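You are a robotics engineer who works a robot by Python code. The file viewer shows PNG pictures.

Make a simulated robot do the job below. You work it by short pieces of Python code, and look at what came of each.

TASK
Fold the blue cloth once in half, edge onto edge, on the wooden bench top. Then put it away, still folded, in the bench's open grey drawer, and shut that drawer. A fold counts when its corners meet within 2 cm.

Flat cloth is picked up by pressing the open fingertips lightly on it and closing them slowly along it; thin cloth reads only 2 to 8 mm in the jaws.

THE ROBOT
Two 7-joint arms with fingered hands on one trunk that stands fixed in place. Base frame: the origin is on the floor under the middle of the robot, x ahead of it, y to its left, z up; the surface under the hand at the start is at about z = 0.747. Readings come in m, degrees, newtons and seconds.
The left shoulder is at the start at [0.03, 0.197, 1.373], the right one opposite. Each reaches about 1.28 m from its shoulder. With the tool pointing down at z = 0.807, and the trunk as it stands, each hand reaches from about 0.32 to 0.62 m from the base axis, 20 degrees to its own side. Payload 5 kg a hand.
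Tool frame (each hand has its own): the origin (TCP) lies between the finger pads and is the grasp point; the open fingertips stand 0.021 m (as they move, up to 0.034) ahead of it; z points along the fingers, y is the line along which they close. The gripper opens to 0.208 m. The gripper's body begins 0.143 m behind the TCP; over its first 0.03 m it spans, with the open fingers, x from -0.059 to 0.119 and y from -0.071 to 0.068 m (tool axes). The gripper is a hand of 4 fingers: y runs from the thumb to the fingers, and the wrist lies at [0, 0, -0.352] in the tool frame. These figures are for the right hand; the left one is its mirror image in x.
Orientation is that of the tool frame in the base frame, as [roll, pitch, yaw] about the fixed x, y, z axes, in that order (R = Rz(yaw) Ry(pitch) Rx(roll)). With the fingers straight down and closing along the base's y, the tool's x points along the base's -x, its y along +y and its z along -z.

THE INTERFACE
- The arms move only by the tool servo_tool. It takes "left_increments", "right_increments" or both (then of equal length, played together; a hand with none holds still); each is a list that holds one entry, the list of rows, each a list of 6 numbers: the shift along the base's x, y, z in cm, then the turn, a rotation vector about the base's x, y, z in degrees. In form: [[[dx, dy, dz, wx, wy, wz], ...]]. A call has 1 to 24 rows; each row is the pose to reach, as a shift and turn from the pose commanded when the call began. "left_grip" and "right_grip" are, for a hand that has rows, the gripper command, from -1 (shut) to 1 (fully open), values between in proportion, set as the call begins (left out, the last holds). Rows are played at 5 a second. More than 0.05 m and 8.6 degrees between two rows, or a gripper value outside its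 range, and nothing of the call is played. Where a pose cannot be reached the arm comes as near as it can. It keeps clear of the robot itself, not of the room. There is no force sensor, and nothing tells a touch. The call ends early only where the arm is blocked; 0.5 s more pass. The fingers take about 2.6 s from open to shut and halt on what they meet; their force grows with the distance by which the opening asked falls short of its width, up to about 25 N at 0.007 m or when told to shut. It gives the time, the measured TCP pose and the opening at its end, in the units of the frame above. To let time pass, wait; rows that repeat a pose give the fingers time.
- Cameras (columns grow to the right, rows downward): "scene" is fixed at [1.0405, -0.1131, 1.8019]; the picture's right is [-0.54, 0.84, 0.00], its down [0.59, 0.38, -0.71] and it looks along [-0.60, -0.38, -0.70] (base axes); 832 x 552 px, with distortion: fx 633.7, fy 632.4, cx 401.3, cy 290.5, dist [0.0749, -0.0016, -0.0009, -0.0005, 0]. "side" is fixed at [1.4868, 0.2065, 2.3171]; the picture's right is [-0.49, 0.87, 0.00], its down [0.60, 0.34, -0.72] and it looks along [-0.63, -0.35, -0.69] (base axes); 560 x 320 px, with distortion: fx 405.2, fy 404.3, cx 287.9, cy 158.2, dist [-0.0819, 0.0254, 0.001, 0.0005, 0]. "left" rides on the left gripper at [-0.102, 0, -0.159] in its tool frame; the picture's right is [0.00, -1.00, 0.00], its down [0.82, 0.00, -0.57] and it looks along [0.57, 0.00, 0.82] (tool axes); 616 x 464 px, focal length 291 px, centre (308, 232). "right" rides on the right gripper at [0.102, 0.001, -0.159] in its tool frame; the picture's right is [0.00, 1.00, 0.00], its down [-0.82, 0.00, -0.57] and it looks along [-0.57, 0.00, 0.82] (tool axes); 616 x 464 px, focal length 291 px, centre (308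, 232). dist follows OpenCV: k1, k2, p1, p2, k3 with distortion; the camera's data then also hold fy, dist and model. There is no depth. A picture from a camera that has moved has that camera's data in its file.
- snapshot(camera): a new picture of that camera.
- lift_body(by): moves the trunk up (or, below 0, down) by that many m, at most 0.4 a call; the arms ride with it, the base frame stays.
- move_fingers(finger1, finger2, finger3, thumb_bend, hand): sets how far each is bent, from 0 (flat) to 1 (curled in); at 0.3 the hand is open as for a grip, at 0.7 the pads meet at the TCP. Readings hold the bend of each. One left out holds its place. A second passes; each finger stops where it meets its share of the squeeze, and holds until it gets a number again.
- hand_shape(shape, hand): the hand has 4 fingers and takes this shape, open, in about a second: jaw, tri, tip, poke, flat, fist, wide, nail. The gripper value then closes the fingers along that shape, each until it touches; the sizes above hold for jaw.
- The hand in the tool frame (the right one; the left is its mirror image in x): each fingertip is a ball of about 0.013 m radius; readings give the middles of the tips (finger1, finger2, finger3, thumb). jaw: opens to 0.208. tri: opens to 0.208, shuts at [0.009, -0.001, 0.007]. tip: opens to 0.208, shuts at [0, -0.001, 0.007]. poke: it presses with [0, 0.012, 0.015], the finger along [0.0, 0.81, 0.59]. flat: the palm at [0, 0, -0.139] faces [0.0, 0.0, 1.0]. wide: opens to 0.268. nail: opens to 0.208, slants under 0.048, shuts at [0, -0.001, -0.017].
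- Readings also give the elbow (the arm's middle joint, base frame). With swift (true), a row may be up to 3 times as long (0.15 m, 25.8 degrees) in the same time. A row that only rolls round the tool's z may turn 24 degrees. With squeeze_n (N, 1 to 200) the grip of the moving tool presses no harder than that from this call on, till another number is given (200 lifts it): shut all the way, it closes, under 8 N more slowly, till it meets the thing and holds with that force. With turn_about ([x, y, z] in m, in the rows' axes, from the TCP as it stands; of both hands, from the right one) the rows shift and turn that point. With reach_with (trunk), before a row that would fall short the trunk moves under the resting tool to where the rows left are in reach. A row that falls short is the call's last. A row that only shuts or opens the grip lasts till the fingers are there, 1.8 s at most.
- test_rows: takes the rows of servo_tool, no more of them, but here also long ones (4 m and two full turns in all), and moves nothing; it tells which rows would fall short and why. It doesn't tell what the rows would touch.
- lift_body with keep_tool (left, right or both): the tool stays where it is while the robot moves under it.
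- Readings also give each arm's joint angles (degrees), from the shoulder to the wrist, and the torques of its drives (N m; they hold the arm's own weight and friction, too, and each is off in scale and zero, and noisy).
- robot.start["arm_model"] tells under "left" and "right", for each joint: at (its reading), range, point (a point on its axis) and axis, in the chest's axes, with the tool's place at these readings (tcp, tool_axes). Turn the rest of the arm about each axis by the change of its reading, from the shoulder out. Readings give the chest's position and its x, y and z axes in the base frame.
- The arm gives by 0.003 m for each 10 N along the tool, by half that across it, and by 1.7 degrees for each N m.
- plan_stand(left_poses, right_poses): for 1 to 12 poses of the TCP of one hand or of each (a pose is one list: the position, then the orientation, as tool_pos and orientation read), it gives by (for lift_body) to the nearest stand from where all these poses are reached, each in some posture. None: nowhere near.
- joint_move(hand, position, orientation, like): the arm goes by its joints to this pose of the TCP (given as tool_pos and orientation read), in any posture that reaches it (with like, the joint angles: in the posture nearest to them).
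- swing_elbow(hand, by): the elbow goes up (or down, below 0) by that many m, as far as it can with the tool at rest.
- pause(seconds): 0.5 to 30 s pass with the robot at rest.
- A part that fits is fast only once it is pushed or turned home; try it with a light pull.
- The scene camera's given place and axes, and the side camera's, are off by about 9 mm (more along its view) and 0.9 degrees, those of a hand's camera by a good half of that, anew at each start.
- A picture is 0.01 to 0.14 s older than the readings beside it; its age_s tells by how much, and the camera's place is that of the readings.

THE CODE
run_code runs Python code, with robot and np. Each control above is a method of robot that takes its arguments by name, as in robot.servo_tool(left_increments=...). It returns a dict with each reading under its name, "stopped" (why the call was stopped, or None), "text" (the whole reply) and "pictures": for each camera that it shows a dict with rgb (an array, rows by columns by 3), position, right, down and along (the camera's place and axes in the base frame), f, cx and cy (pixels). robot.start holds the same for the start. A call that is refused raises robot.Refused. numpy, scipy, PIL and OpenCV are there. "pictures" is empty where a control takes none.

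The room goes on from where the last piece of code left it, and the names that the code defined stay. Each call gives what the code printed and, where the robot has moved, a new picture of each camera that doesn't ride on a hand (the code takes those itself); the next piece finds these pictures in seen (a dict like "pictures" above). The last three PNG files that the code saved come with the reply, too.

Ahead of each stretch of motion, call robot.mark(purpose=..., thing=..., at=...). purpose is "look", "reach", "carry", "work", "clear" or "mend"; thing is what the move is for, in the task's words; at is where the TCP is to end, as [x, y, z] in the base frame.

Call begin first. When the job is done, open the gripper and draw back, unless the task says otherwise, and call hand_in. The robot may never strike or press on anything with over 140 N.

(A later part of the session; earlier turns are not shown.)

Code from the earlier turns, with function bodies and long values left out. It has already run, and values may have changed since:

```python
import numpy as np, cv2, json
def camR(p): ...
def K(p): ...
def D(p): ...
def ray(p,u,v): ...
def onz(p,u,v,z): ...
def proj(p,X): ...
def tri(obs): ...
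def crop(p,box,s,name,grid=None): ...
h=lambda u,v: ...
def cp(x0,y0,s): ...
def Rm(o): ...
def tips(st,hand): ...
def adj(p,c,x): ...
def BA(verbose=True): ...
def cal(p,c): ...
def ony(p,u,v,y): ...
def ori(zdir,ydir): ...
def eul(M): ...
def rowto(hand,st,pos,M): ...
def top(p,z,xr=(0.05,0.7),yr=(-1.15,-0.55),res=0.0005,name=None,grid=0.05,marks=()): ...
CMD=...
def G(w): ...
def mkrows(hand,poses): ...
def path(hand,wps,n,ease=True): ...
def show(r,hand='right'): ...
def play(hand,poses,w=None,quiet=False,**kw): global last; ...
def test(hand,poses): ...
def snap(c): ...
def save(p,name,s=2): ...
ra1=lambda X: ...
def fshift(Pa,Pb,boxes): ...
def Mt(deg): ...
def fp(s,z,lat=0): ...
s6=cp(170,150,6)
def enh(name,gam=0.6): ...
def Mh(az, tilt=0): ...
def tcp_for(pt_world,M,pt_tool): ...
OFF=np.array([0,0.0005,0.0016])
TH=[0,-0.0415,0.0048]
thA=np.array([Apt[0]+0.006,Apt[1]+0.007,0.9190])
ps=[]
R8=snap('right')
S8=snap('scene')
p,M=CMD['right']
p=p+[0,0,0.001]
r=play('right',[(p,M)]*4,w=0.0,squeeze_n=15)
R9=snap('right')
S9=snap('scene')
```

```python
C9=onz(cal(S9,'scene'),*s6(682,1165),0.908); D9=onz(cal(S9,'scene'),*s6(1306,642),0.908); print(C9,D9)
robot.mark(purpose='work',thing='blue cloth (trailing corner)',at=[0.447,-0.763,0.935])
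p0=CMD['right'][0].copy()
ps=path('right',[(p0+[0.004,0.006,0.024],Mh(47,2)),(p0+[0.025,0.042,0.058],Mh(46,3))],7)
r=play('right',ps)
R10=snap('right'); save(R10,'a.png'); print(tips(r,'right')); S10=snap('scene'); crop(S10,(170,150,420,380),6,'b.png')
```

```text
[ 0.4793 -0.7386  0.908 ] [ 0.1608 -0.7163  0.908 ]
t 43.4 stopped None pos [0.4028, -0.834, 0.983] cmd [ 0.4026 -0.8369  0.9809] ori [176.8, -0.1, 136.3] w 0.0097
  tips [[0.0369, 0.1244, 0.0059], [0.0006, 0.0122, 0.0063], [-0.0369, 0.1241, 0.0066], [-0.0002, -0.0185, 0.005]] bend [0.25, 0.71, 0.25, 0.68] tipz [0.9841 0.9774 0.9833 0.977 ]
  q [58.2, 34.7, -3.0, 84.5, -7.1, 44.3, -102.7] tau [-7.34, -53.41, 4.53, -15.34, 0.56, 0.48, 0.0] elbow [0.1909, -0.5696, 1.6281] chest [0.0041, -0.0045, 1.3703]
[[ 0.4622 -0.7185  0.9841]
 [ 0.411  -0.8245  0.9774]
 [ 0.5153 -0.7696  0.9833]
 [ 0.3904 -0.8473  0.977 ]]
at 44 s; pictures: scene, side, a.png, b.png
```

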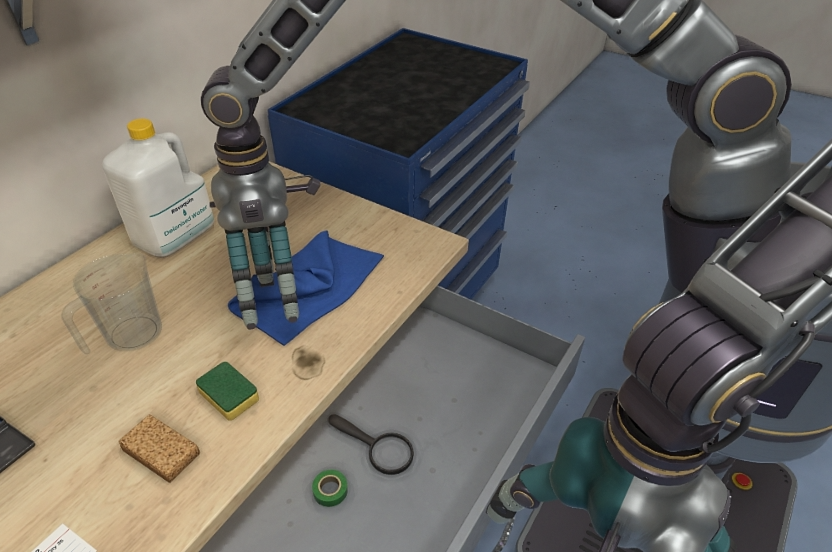

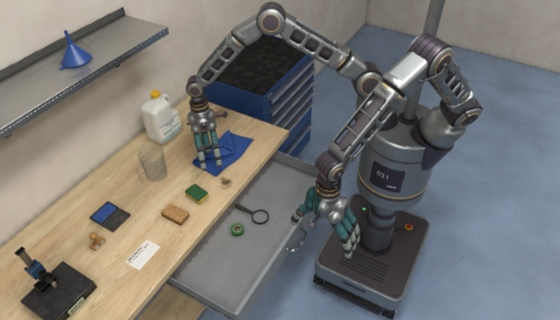

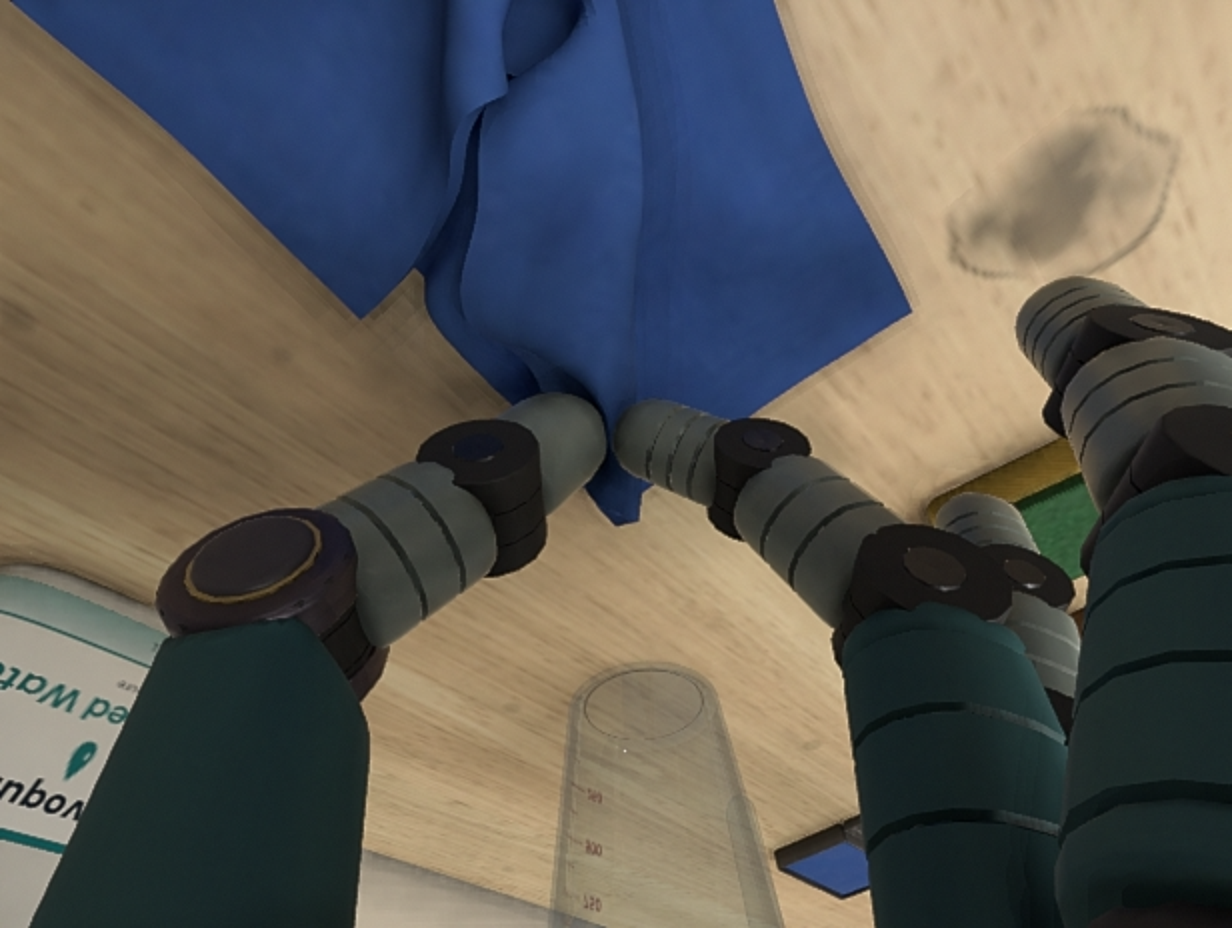

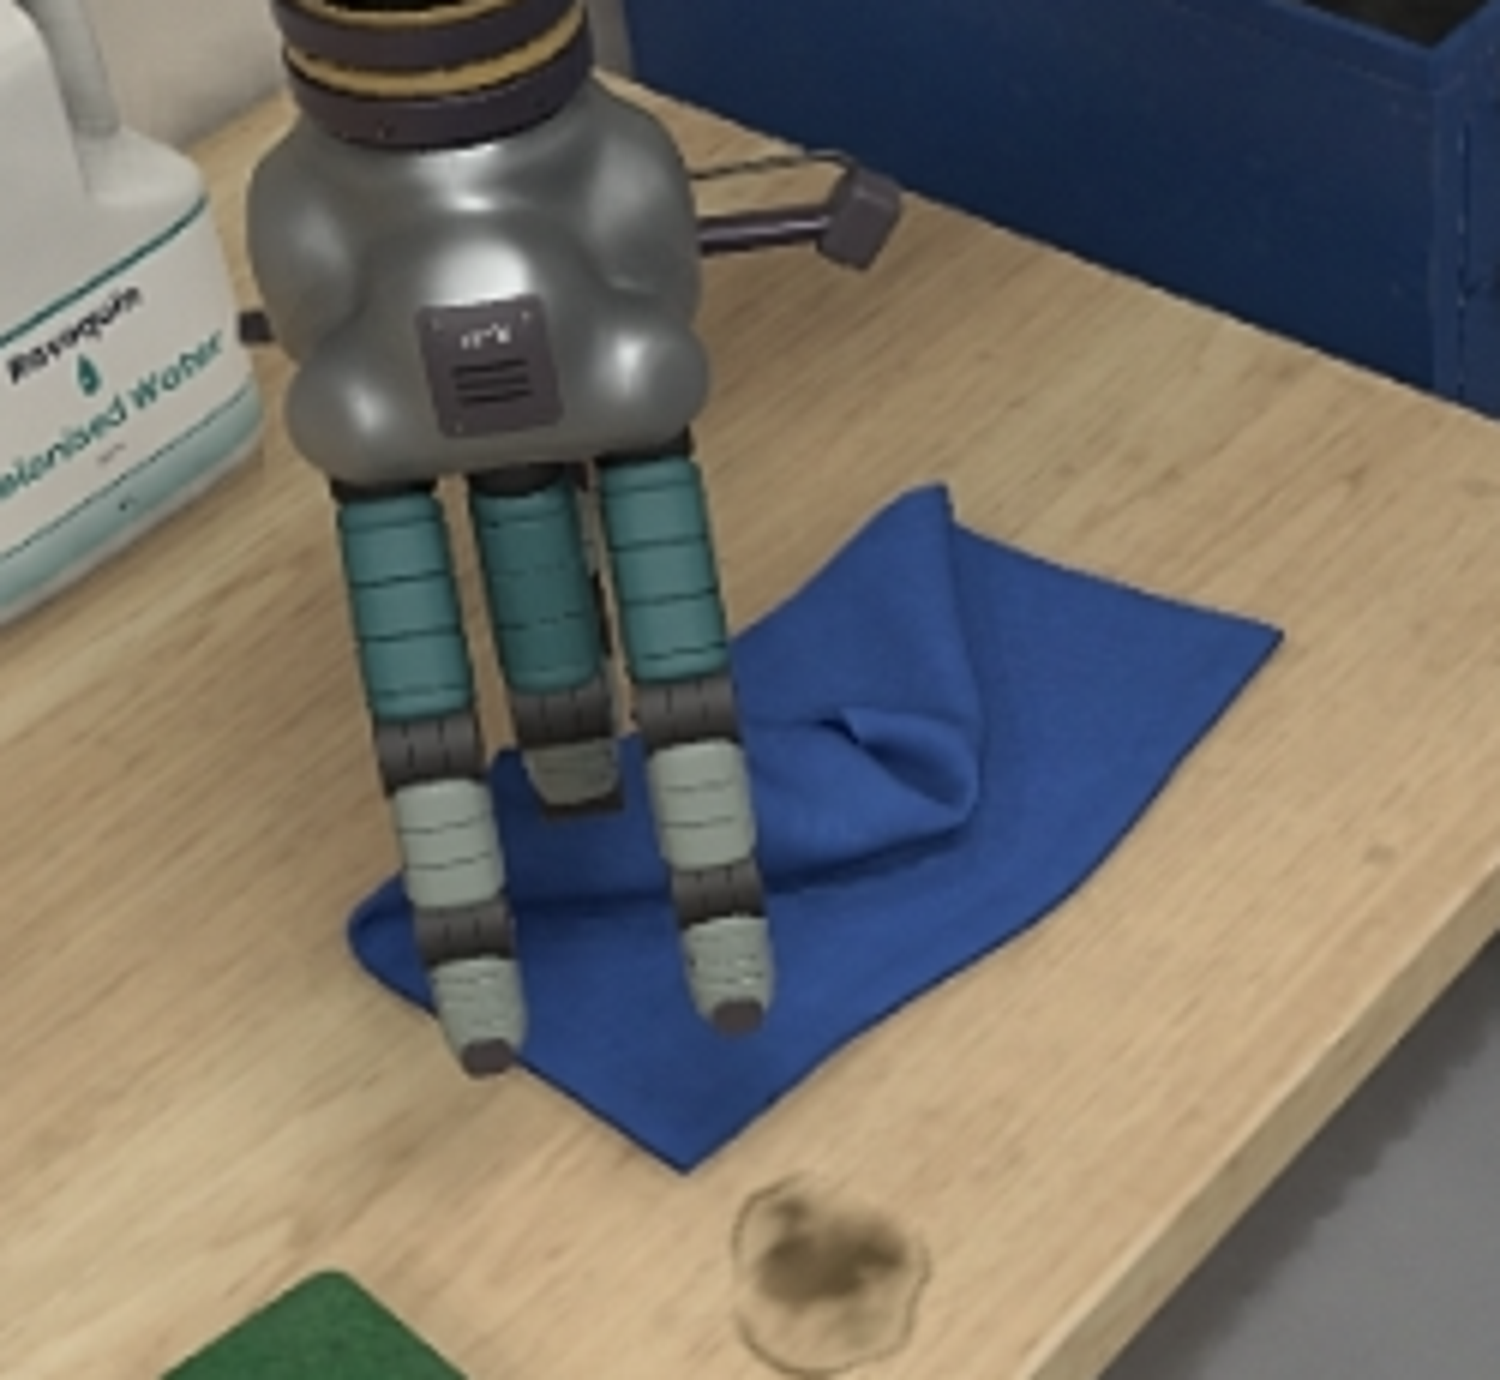

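```python
crop(R10,(170,20,400,280),6,'a.png'); enh('a.png',0.55)
crop(R9,(170,20,400,310),5,'c.png'); enh('c.png',0.55)
crop(snap('side'),(170,110,270,190),12,'b.png'); enh('b.png',0.7)
```

```text
at 44 s; pictures: a.png, c.png, b.png
```

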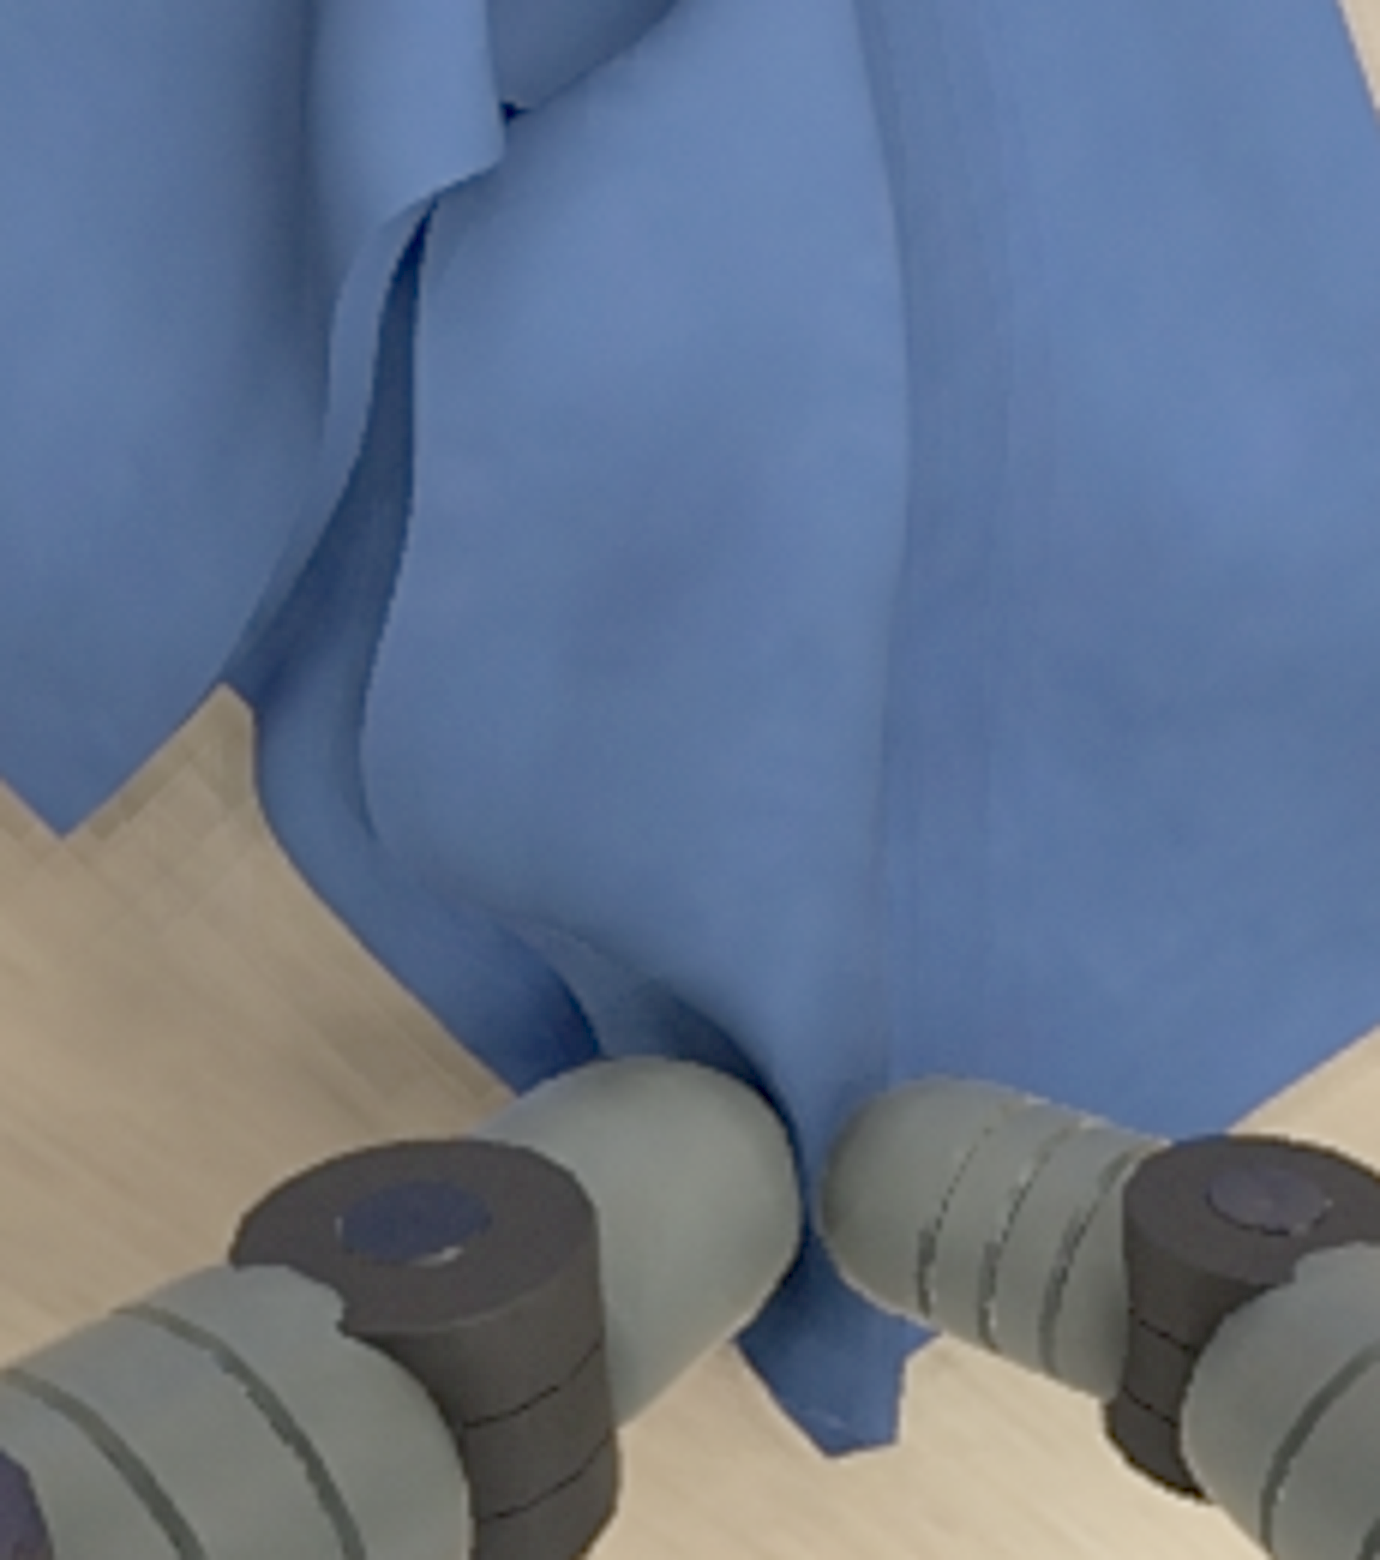

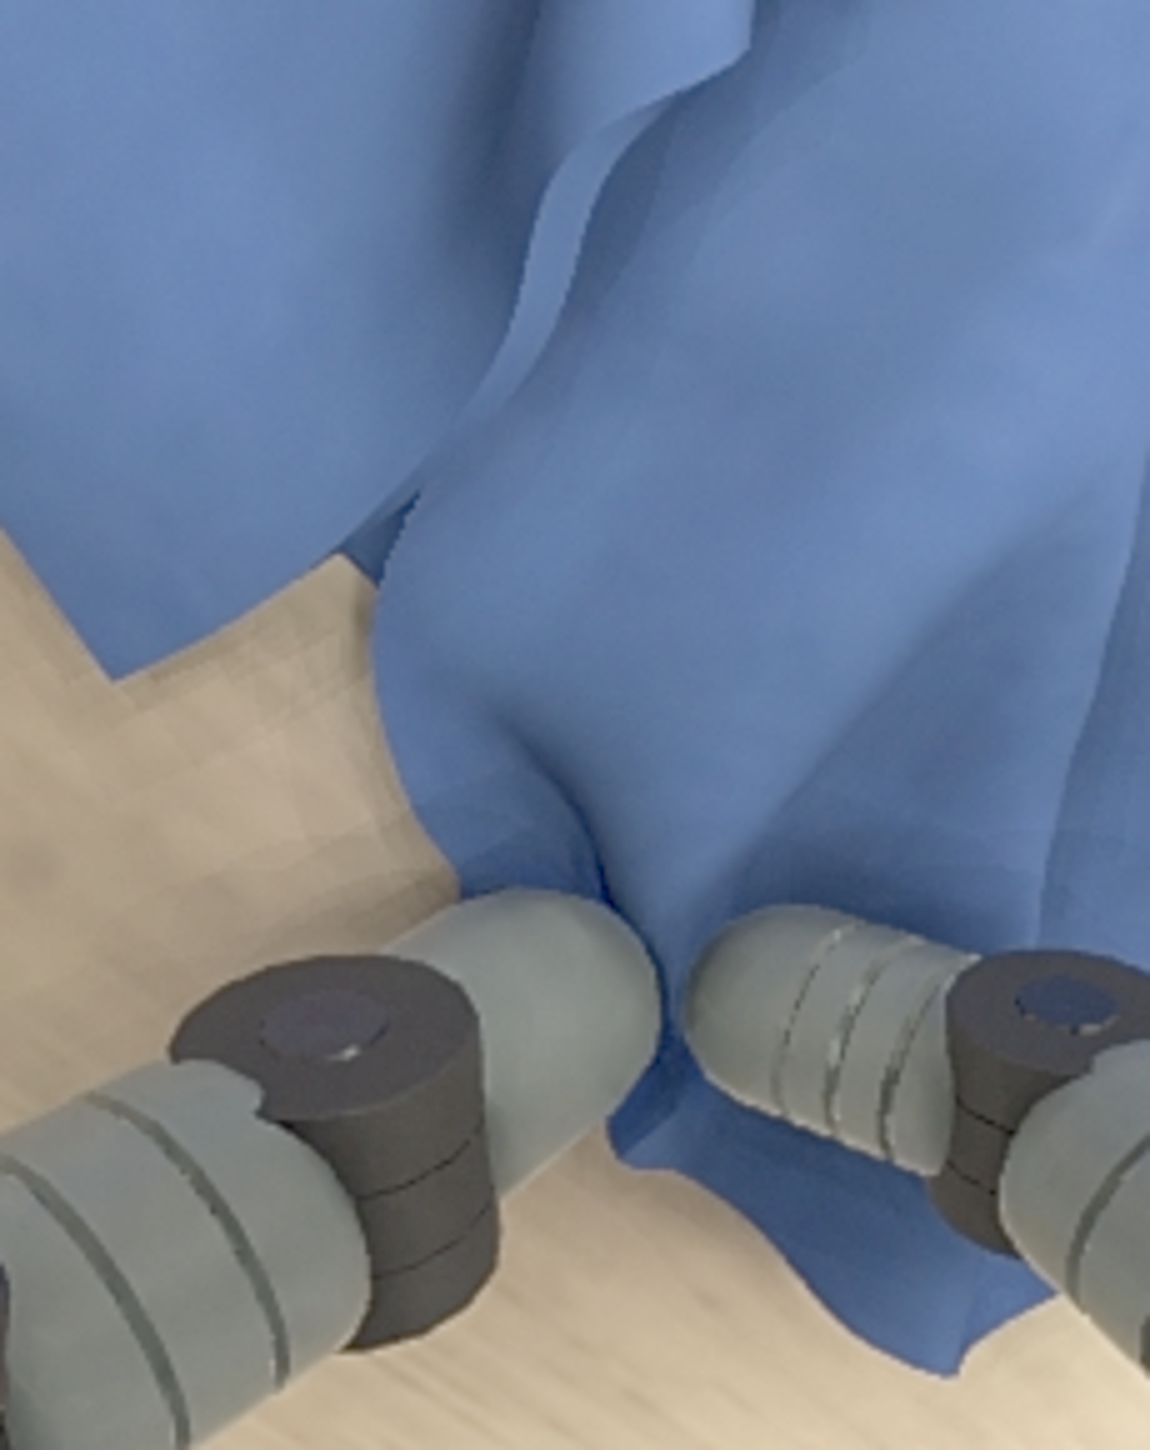

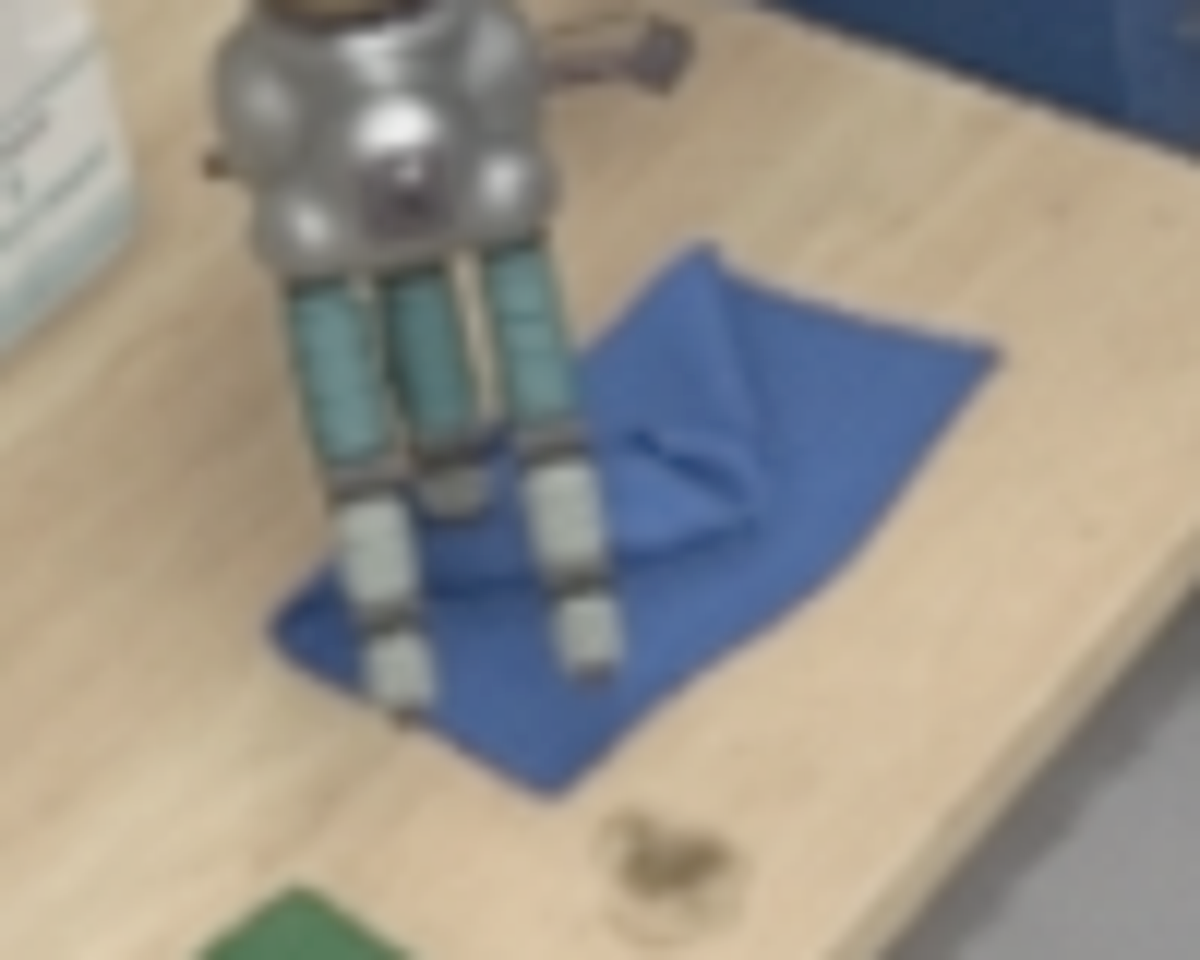

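```python
ps=path('right',[(p0+[0.043,0.070,0.052],Mh(45,3))],4)
r=play('right',ps)
R11=snap('right'); save(R11,'a.png');enh('a.png',0.7); print(tips(r,'right')); S11=snap('scene'); crop(S11,(170,150,420,380),6,'b.png')
```

```text
t 45.1 stopped None pos [0.4212, -0.8063, 0.9755] cmd [ 0.4206 -0.8089  0.9749] ori [176.9, -0.3, 135.1] w 0.0097
  tips [[0.0369, 0.1244, 0.0059], [0.0006, 0.0122, 0.0063], [-0.0369, 0.1241, 0.0066], [-0.0002, -0.0185, 0.005]] bend [0.25, 0.71, 0.25, 0.68] tipz [0.9765 0.9699 0.9754 0.9695]
  q [55.2, 34.3, -3.9, 87.5, -7.9, 42.2, -98.5] tau [-9.18, -53.23, 4.99, -14.44, 0.49, 0.29, 0.03] elbow [0.2019, -0.5616, 1.6341] chest [0.0044, -0.0042, 1.3704]
[[ 0.483  -0.692   0.9765]
 [ 0.4296 -0.797   0.9699]
 [ 0.5351 -0.7443  0.9754]
 [ 0.4085 -0.8193  0.9695]]
at 45 s; pictures: scene, side, a.png, b.png
```

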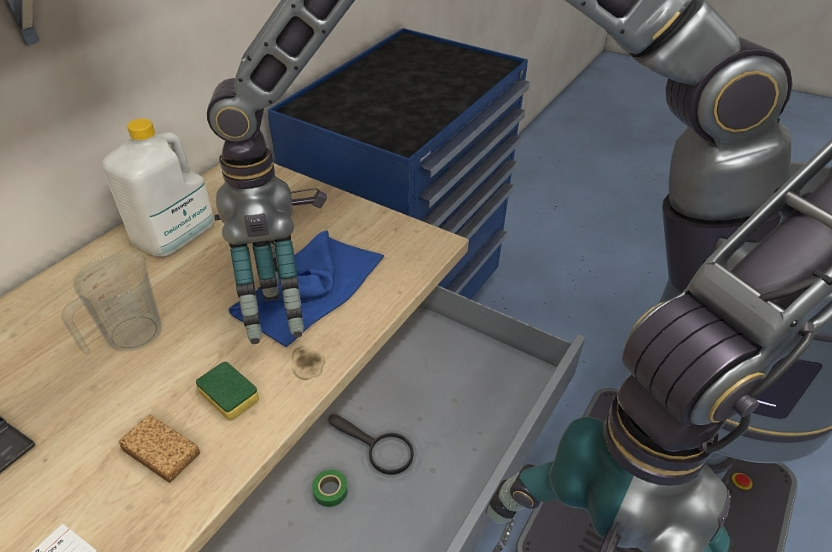

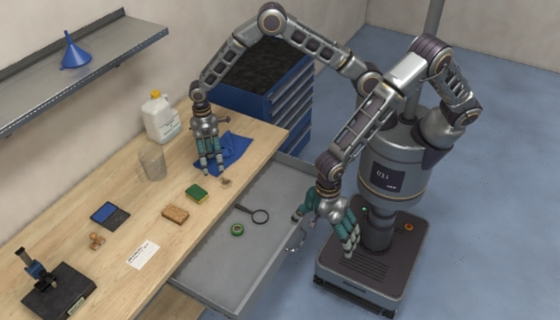

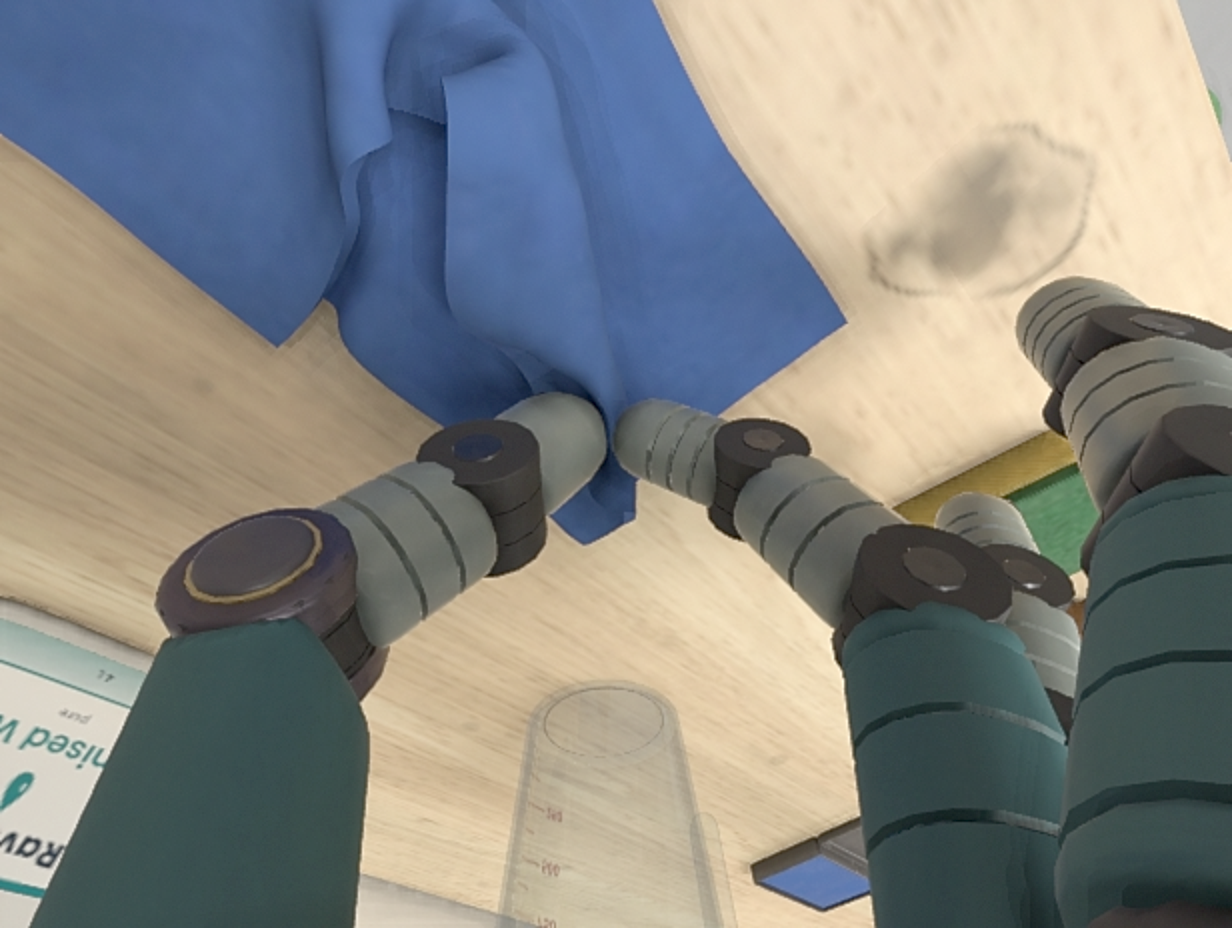

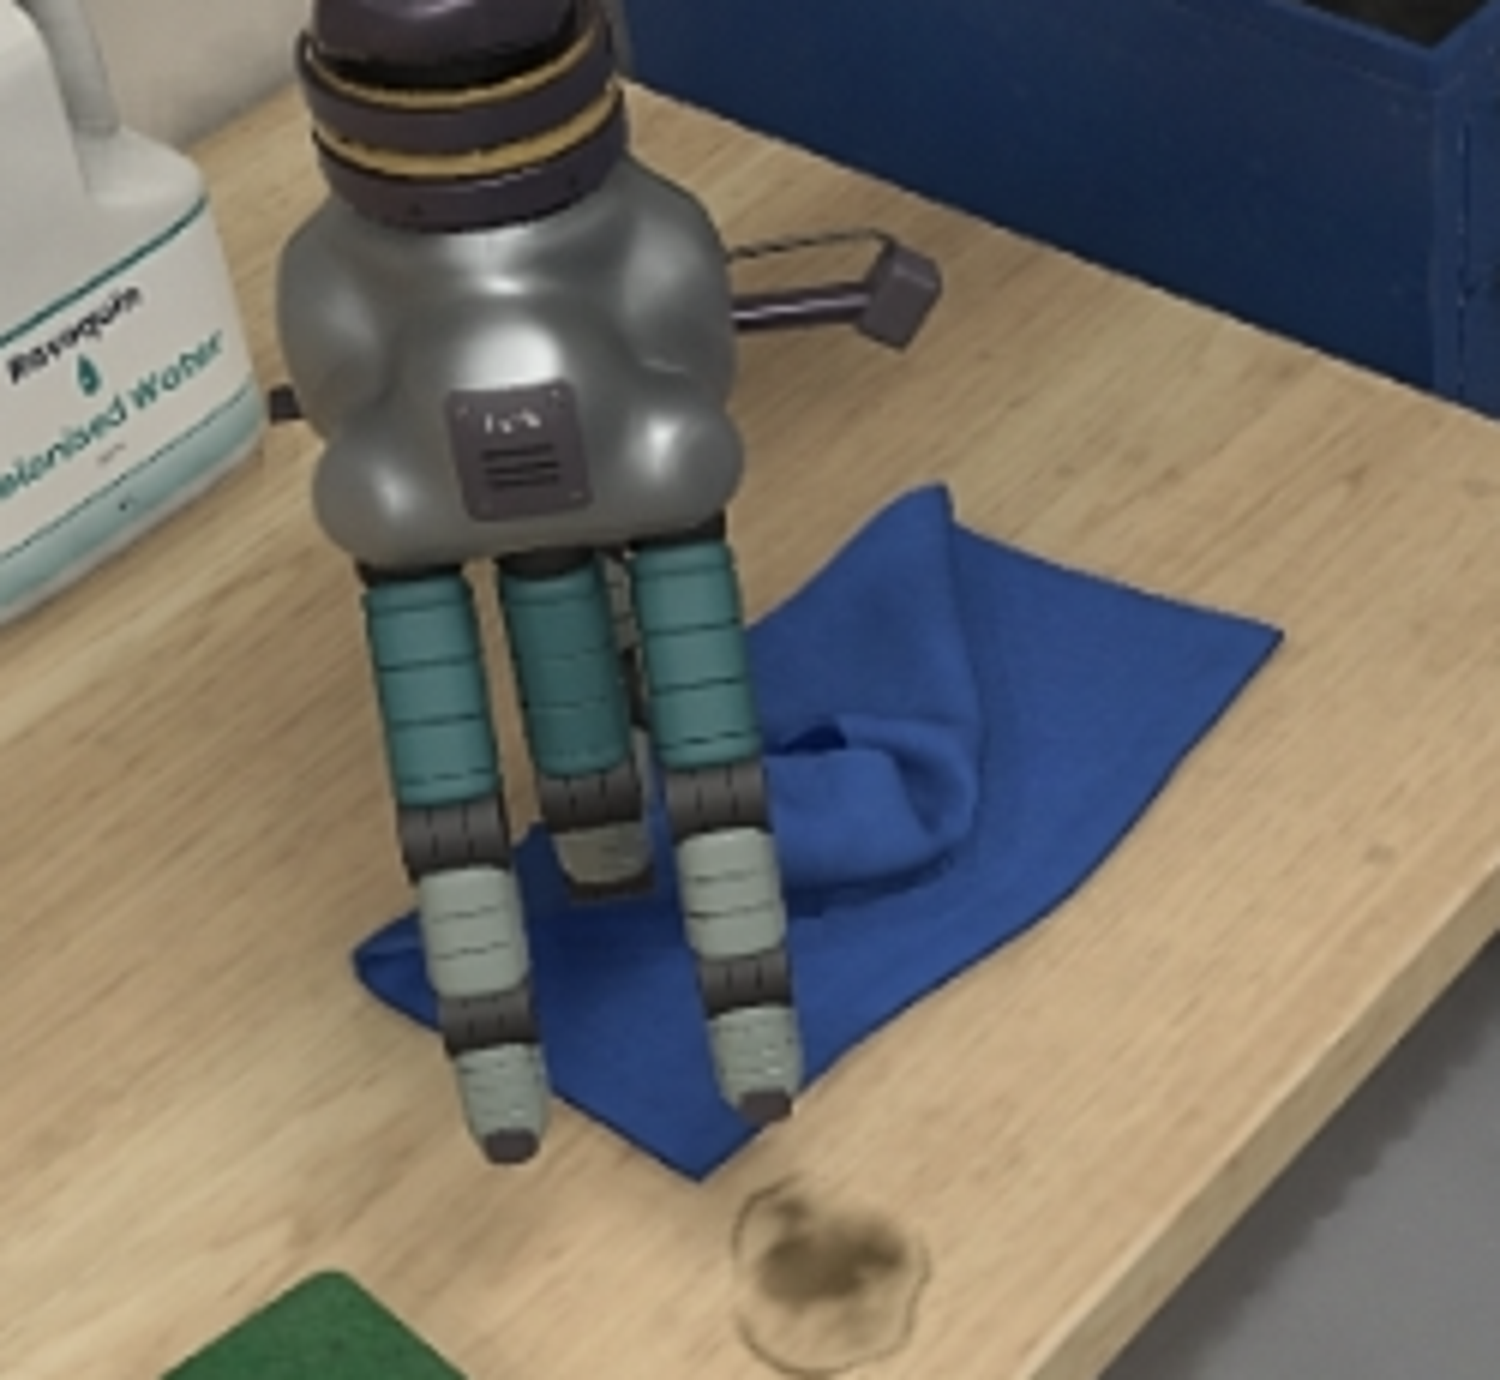

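```python
C11,e=tri([(cal(S11,'scene'),*s6(698,1180)),(cal(R11,'right'),*h(847,322))]); print(C11,e,onz(cal(R11,'right'),*h(847,322),0.908))
d=np.array([np.cos(np.radians(42)),np.sin(np.radians(42)),0])
OFF=np.array([0.0004,0.0027,0.001])
tgt=np.array([C11[0],C11[1],0.939])-0.040*d-OFF
ps=path('right',[((tgt+CMD['right'][0])/2+[0.003,0.003,0.008],Mh(43,3)),(tgt,Mh(42,3))],7)
r=play('right',ps)
R12=snap('right'); save(R12,'a.png');enh('a.png',0.7); print(tips(r,'right')); S12=snap('scene'); crop(S12,(170,150,420,380),6,'b.png')
top(cal(R12,'right'),0.910,xr=(0.25,0.55),yr=(-0.93,-0.67),res=0.0003,name='c.png',marks=tips(r,'right')); enh('c.png')
```

```text
[ 0.4796 -0.7311  0.9057] [0.0008, 0.0008] [ 0.4777 -0.7305  0.908 ]
t 46.9 stopped None pos [0.448, -0.7585, 0.9385] cmd [ 0.4495 -0.7605  0.938 ] ori [177.0, -0.1, 132.2] w 0.0097
  tips [[0.0369, 0.1244, 0.0059], [0.0006, 0.0122, 0.0063], [-0.0369, 0.1241, 0.0066], [-0.0002, -0.0185, 0.005]] bend [0.25, 0.71, 0.25, 0.68] tipz [0.9392 0.9328 0.9383 0.9325]
  q [50.6, 36.1, -5.6, 92.0, -8.7, 36.2, -90.9] tau [-8.68, -51.84, 4.9, -13.74, 0.5, 0.33, -0.01] elbow [0.2268, -0.5516, 1.6261] chest [0.0045, -0.0041, 1.3704]
[[ 0.5155 -0.6475  0.9392]
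 [ 0.4569 -0.7496  0.9328]
 [ 0.5649 -0.7024  0.9383]
 [ 0.4346 -0.7709  0.9325]]
at 48 s; pictures: scene, side, a.png, b.png, c.png
```

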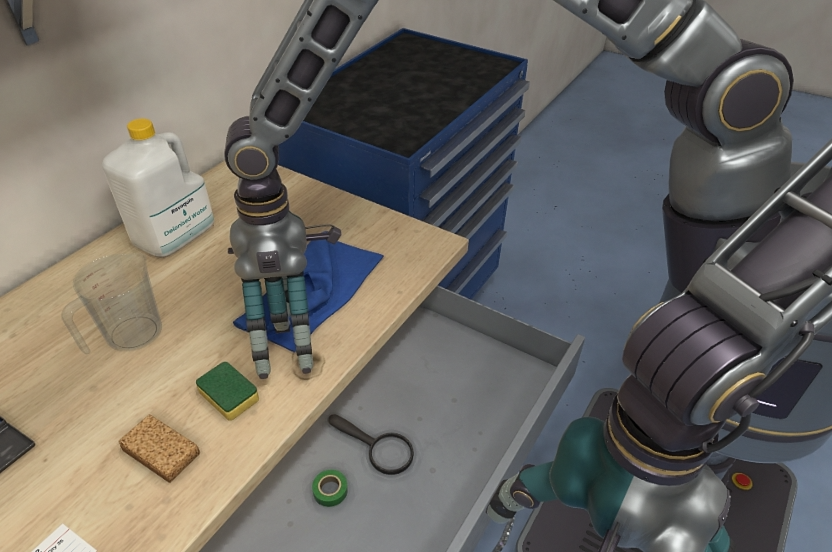

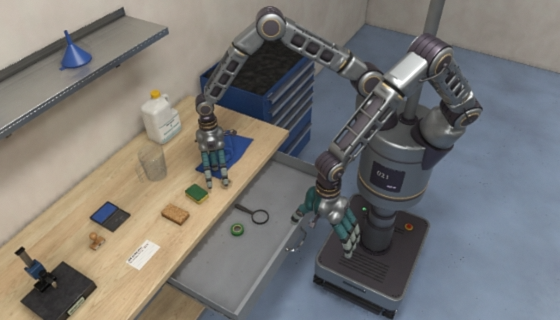

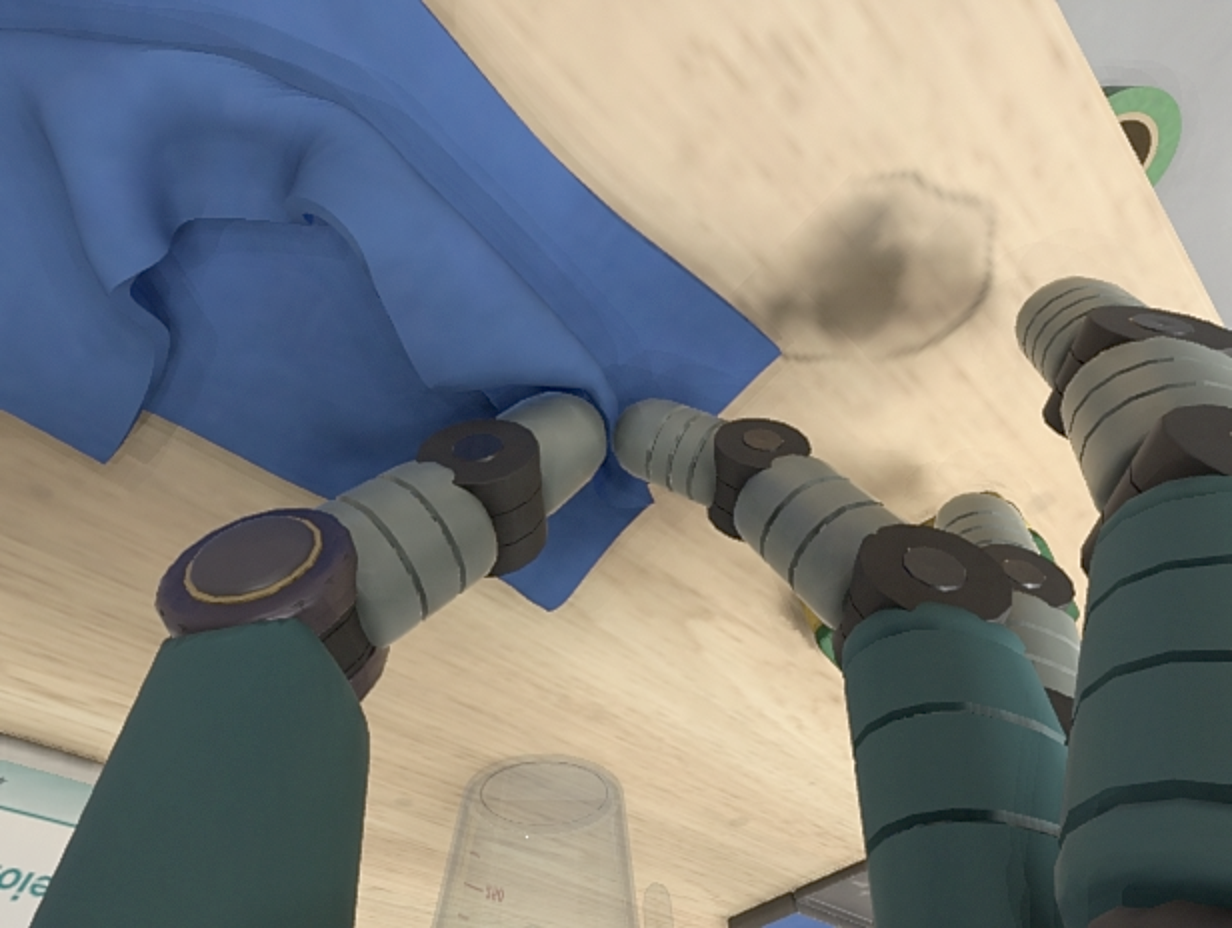

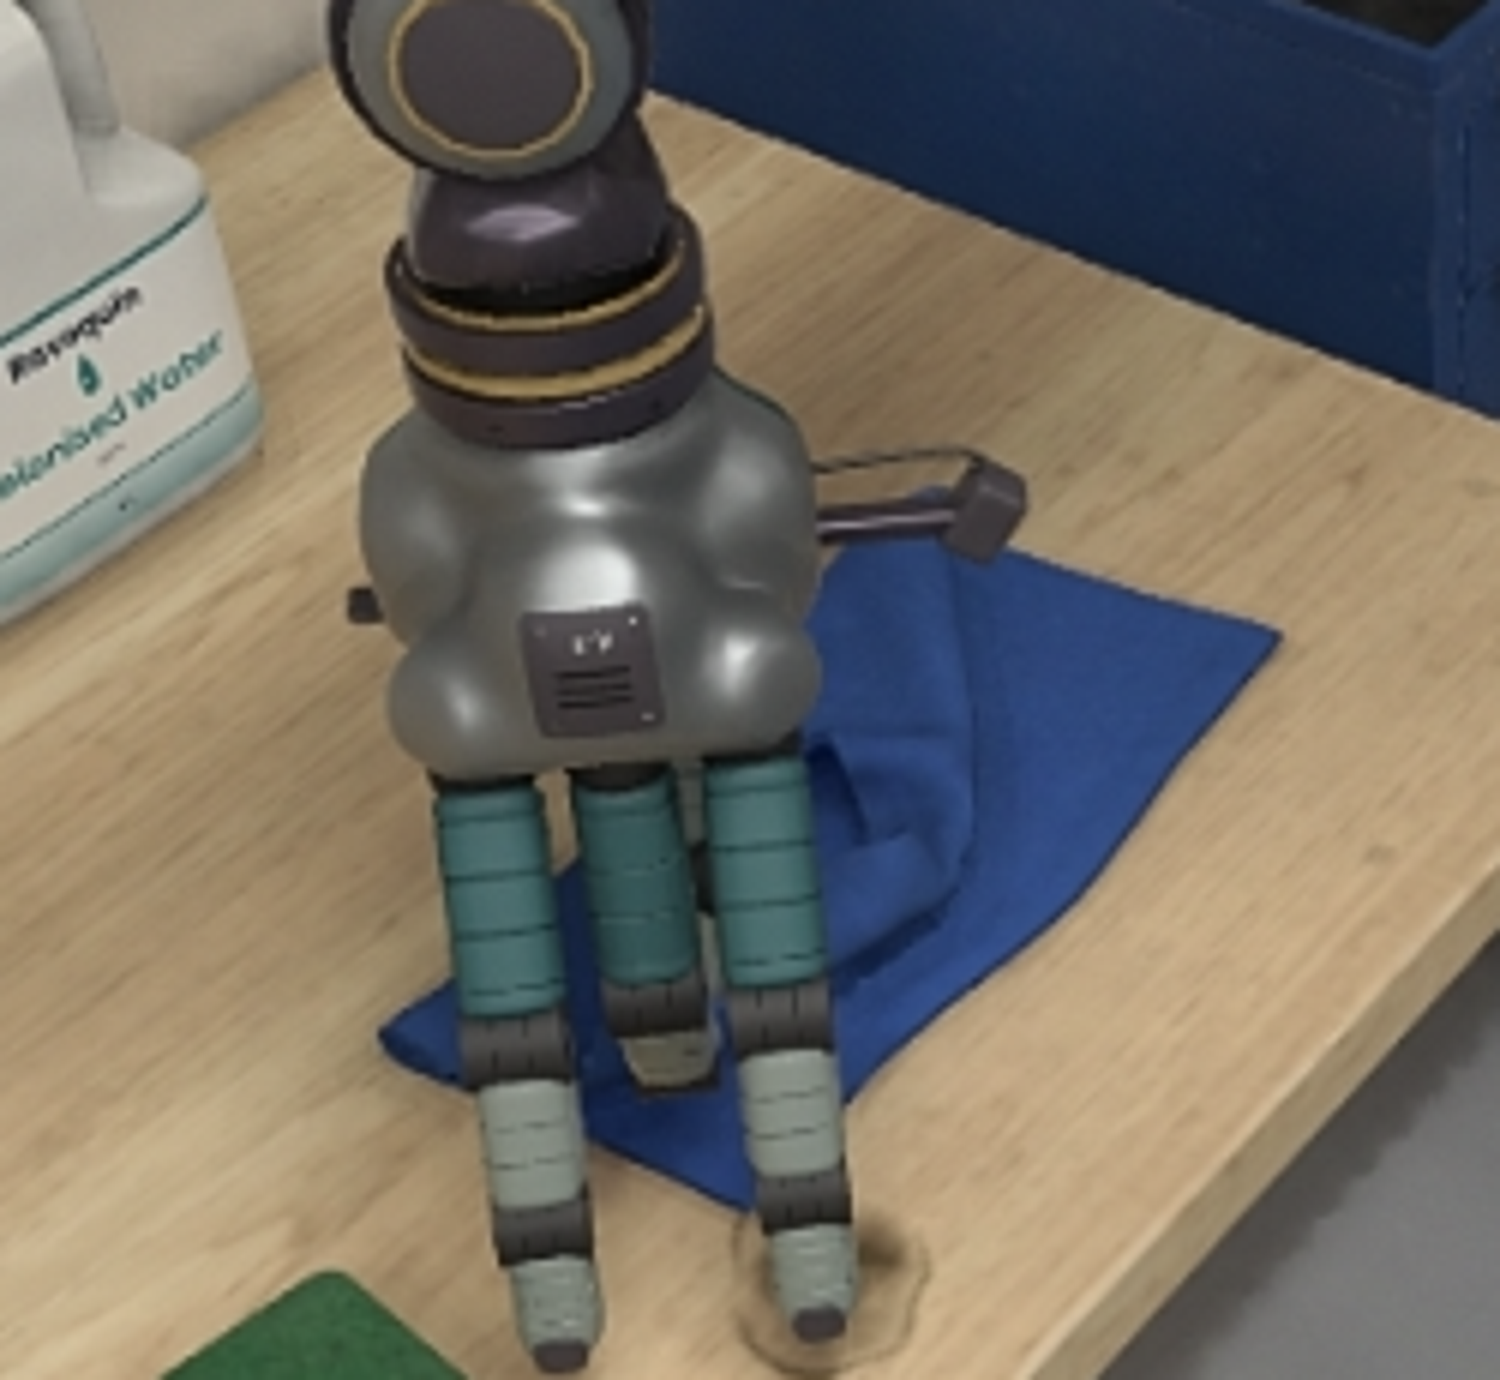

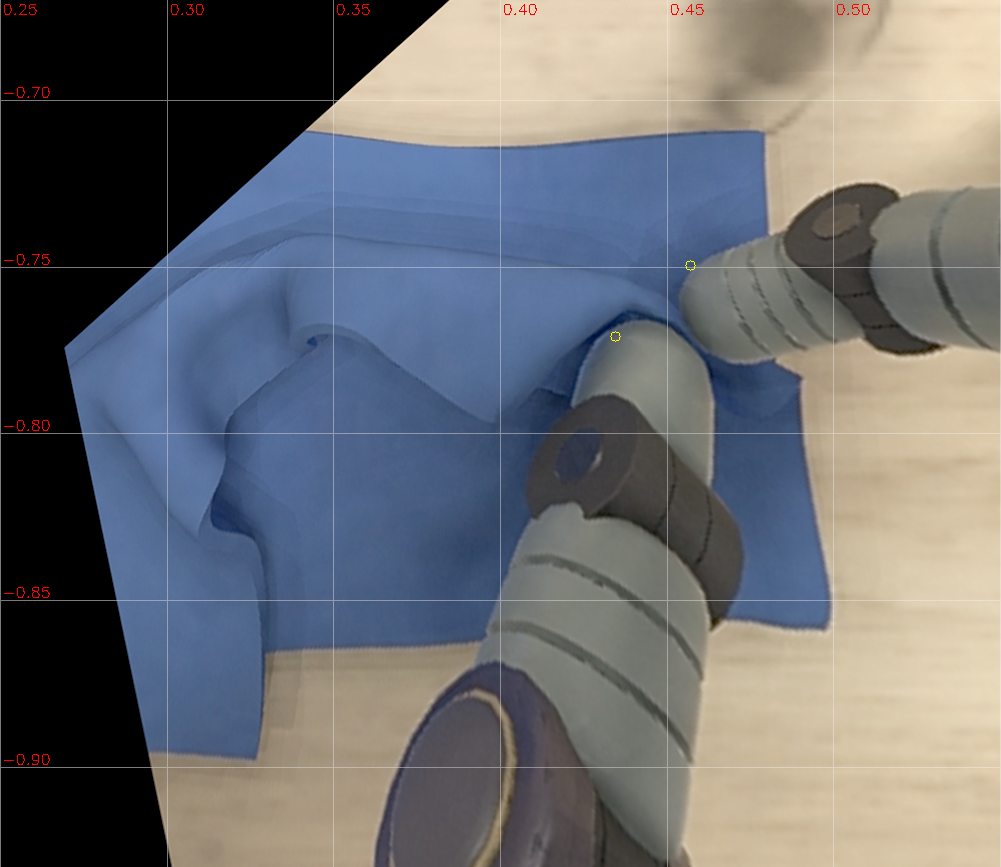

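```python
crop(S12,(220,290,320,370),14,'a.png'); enh('a.png',0.6)
crop(R12,(230,150,410,330),7,'b.png'); enh('b.png',0.6)
crop(snap('side'),(180,130,260,195),16,'c.png'); enh('c.png',0.7)
```

```text
at 50 s; pictures: a.png, b.png, c.png
```

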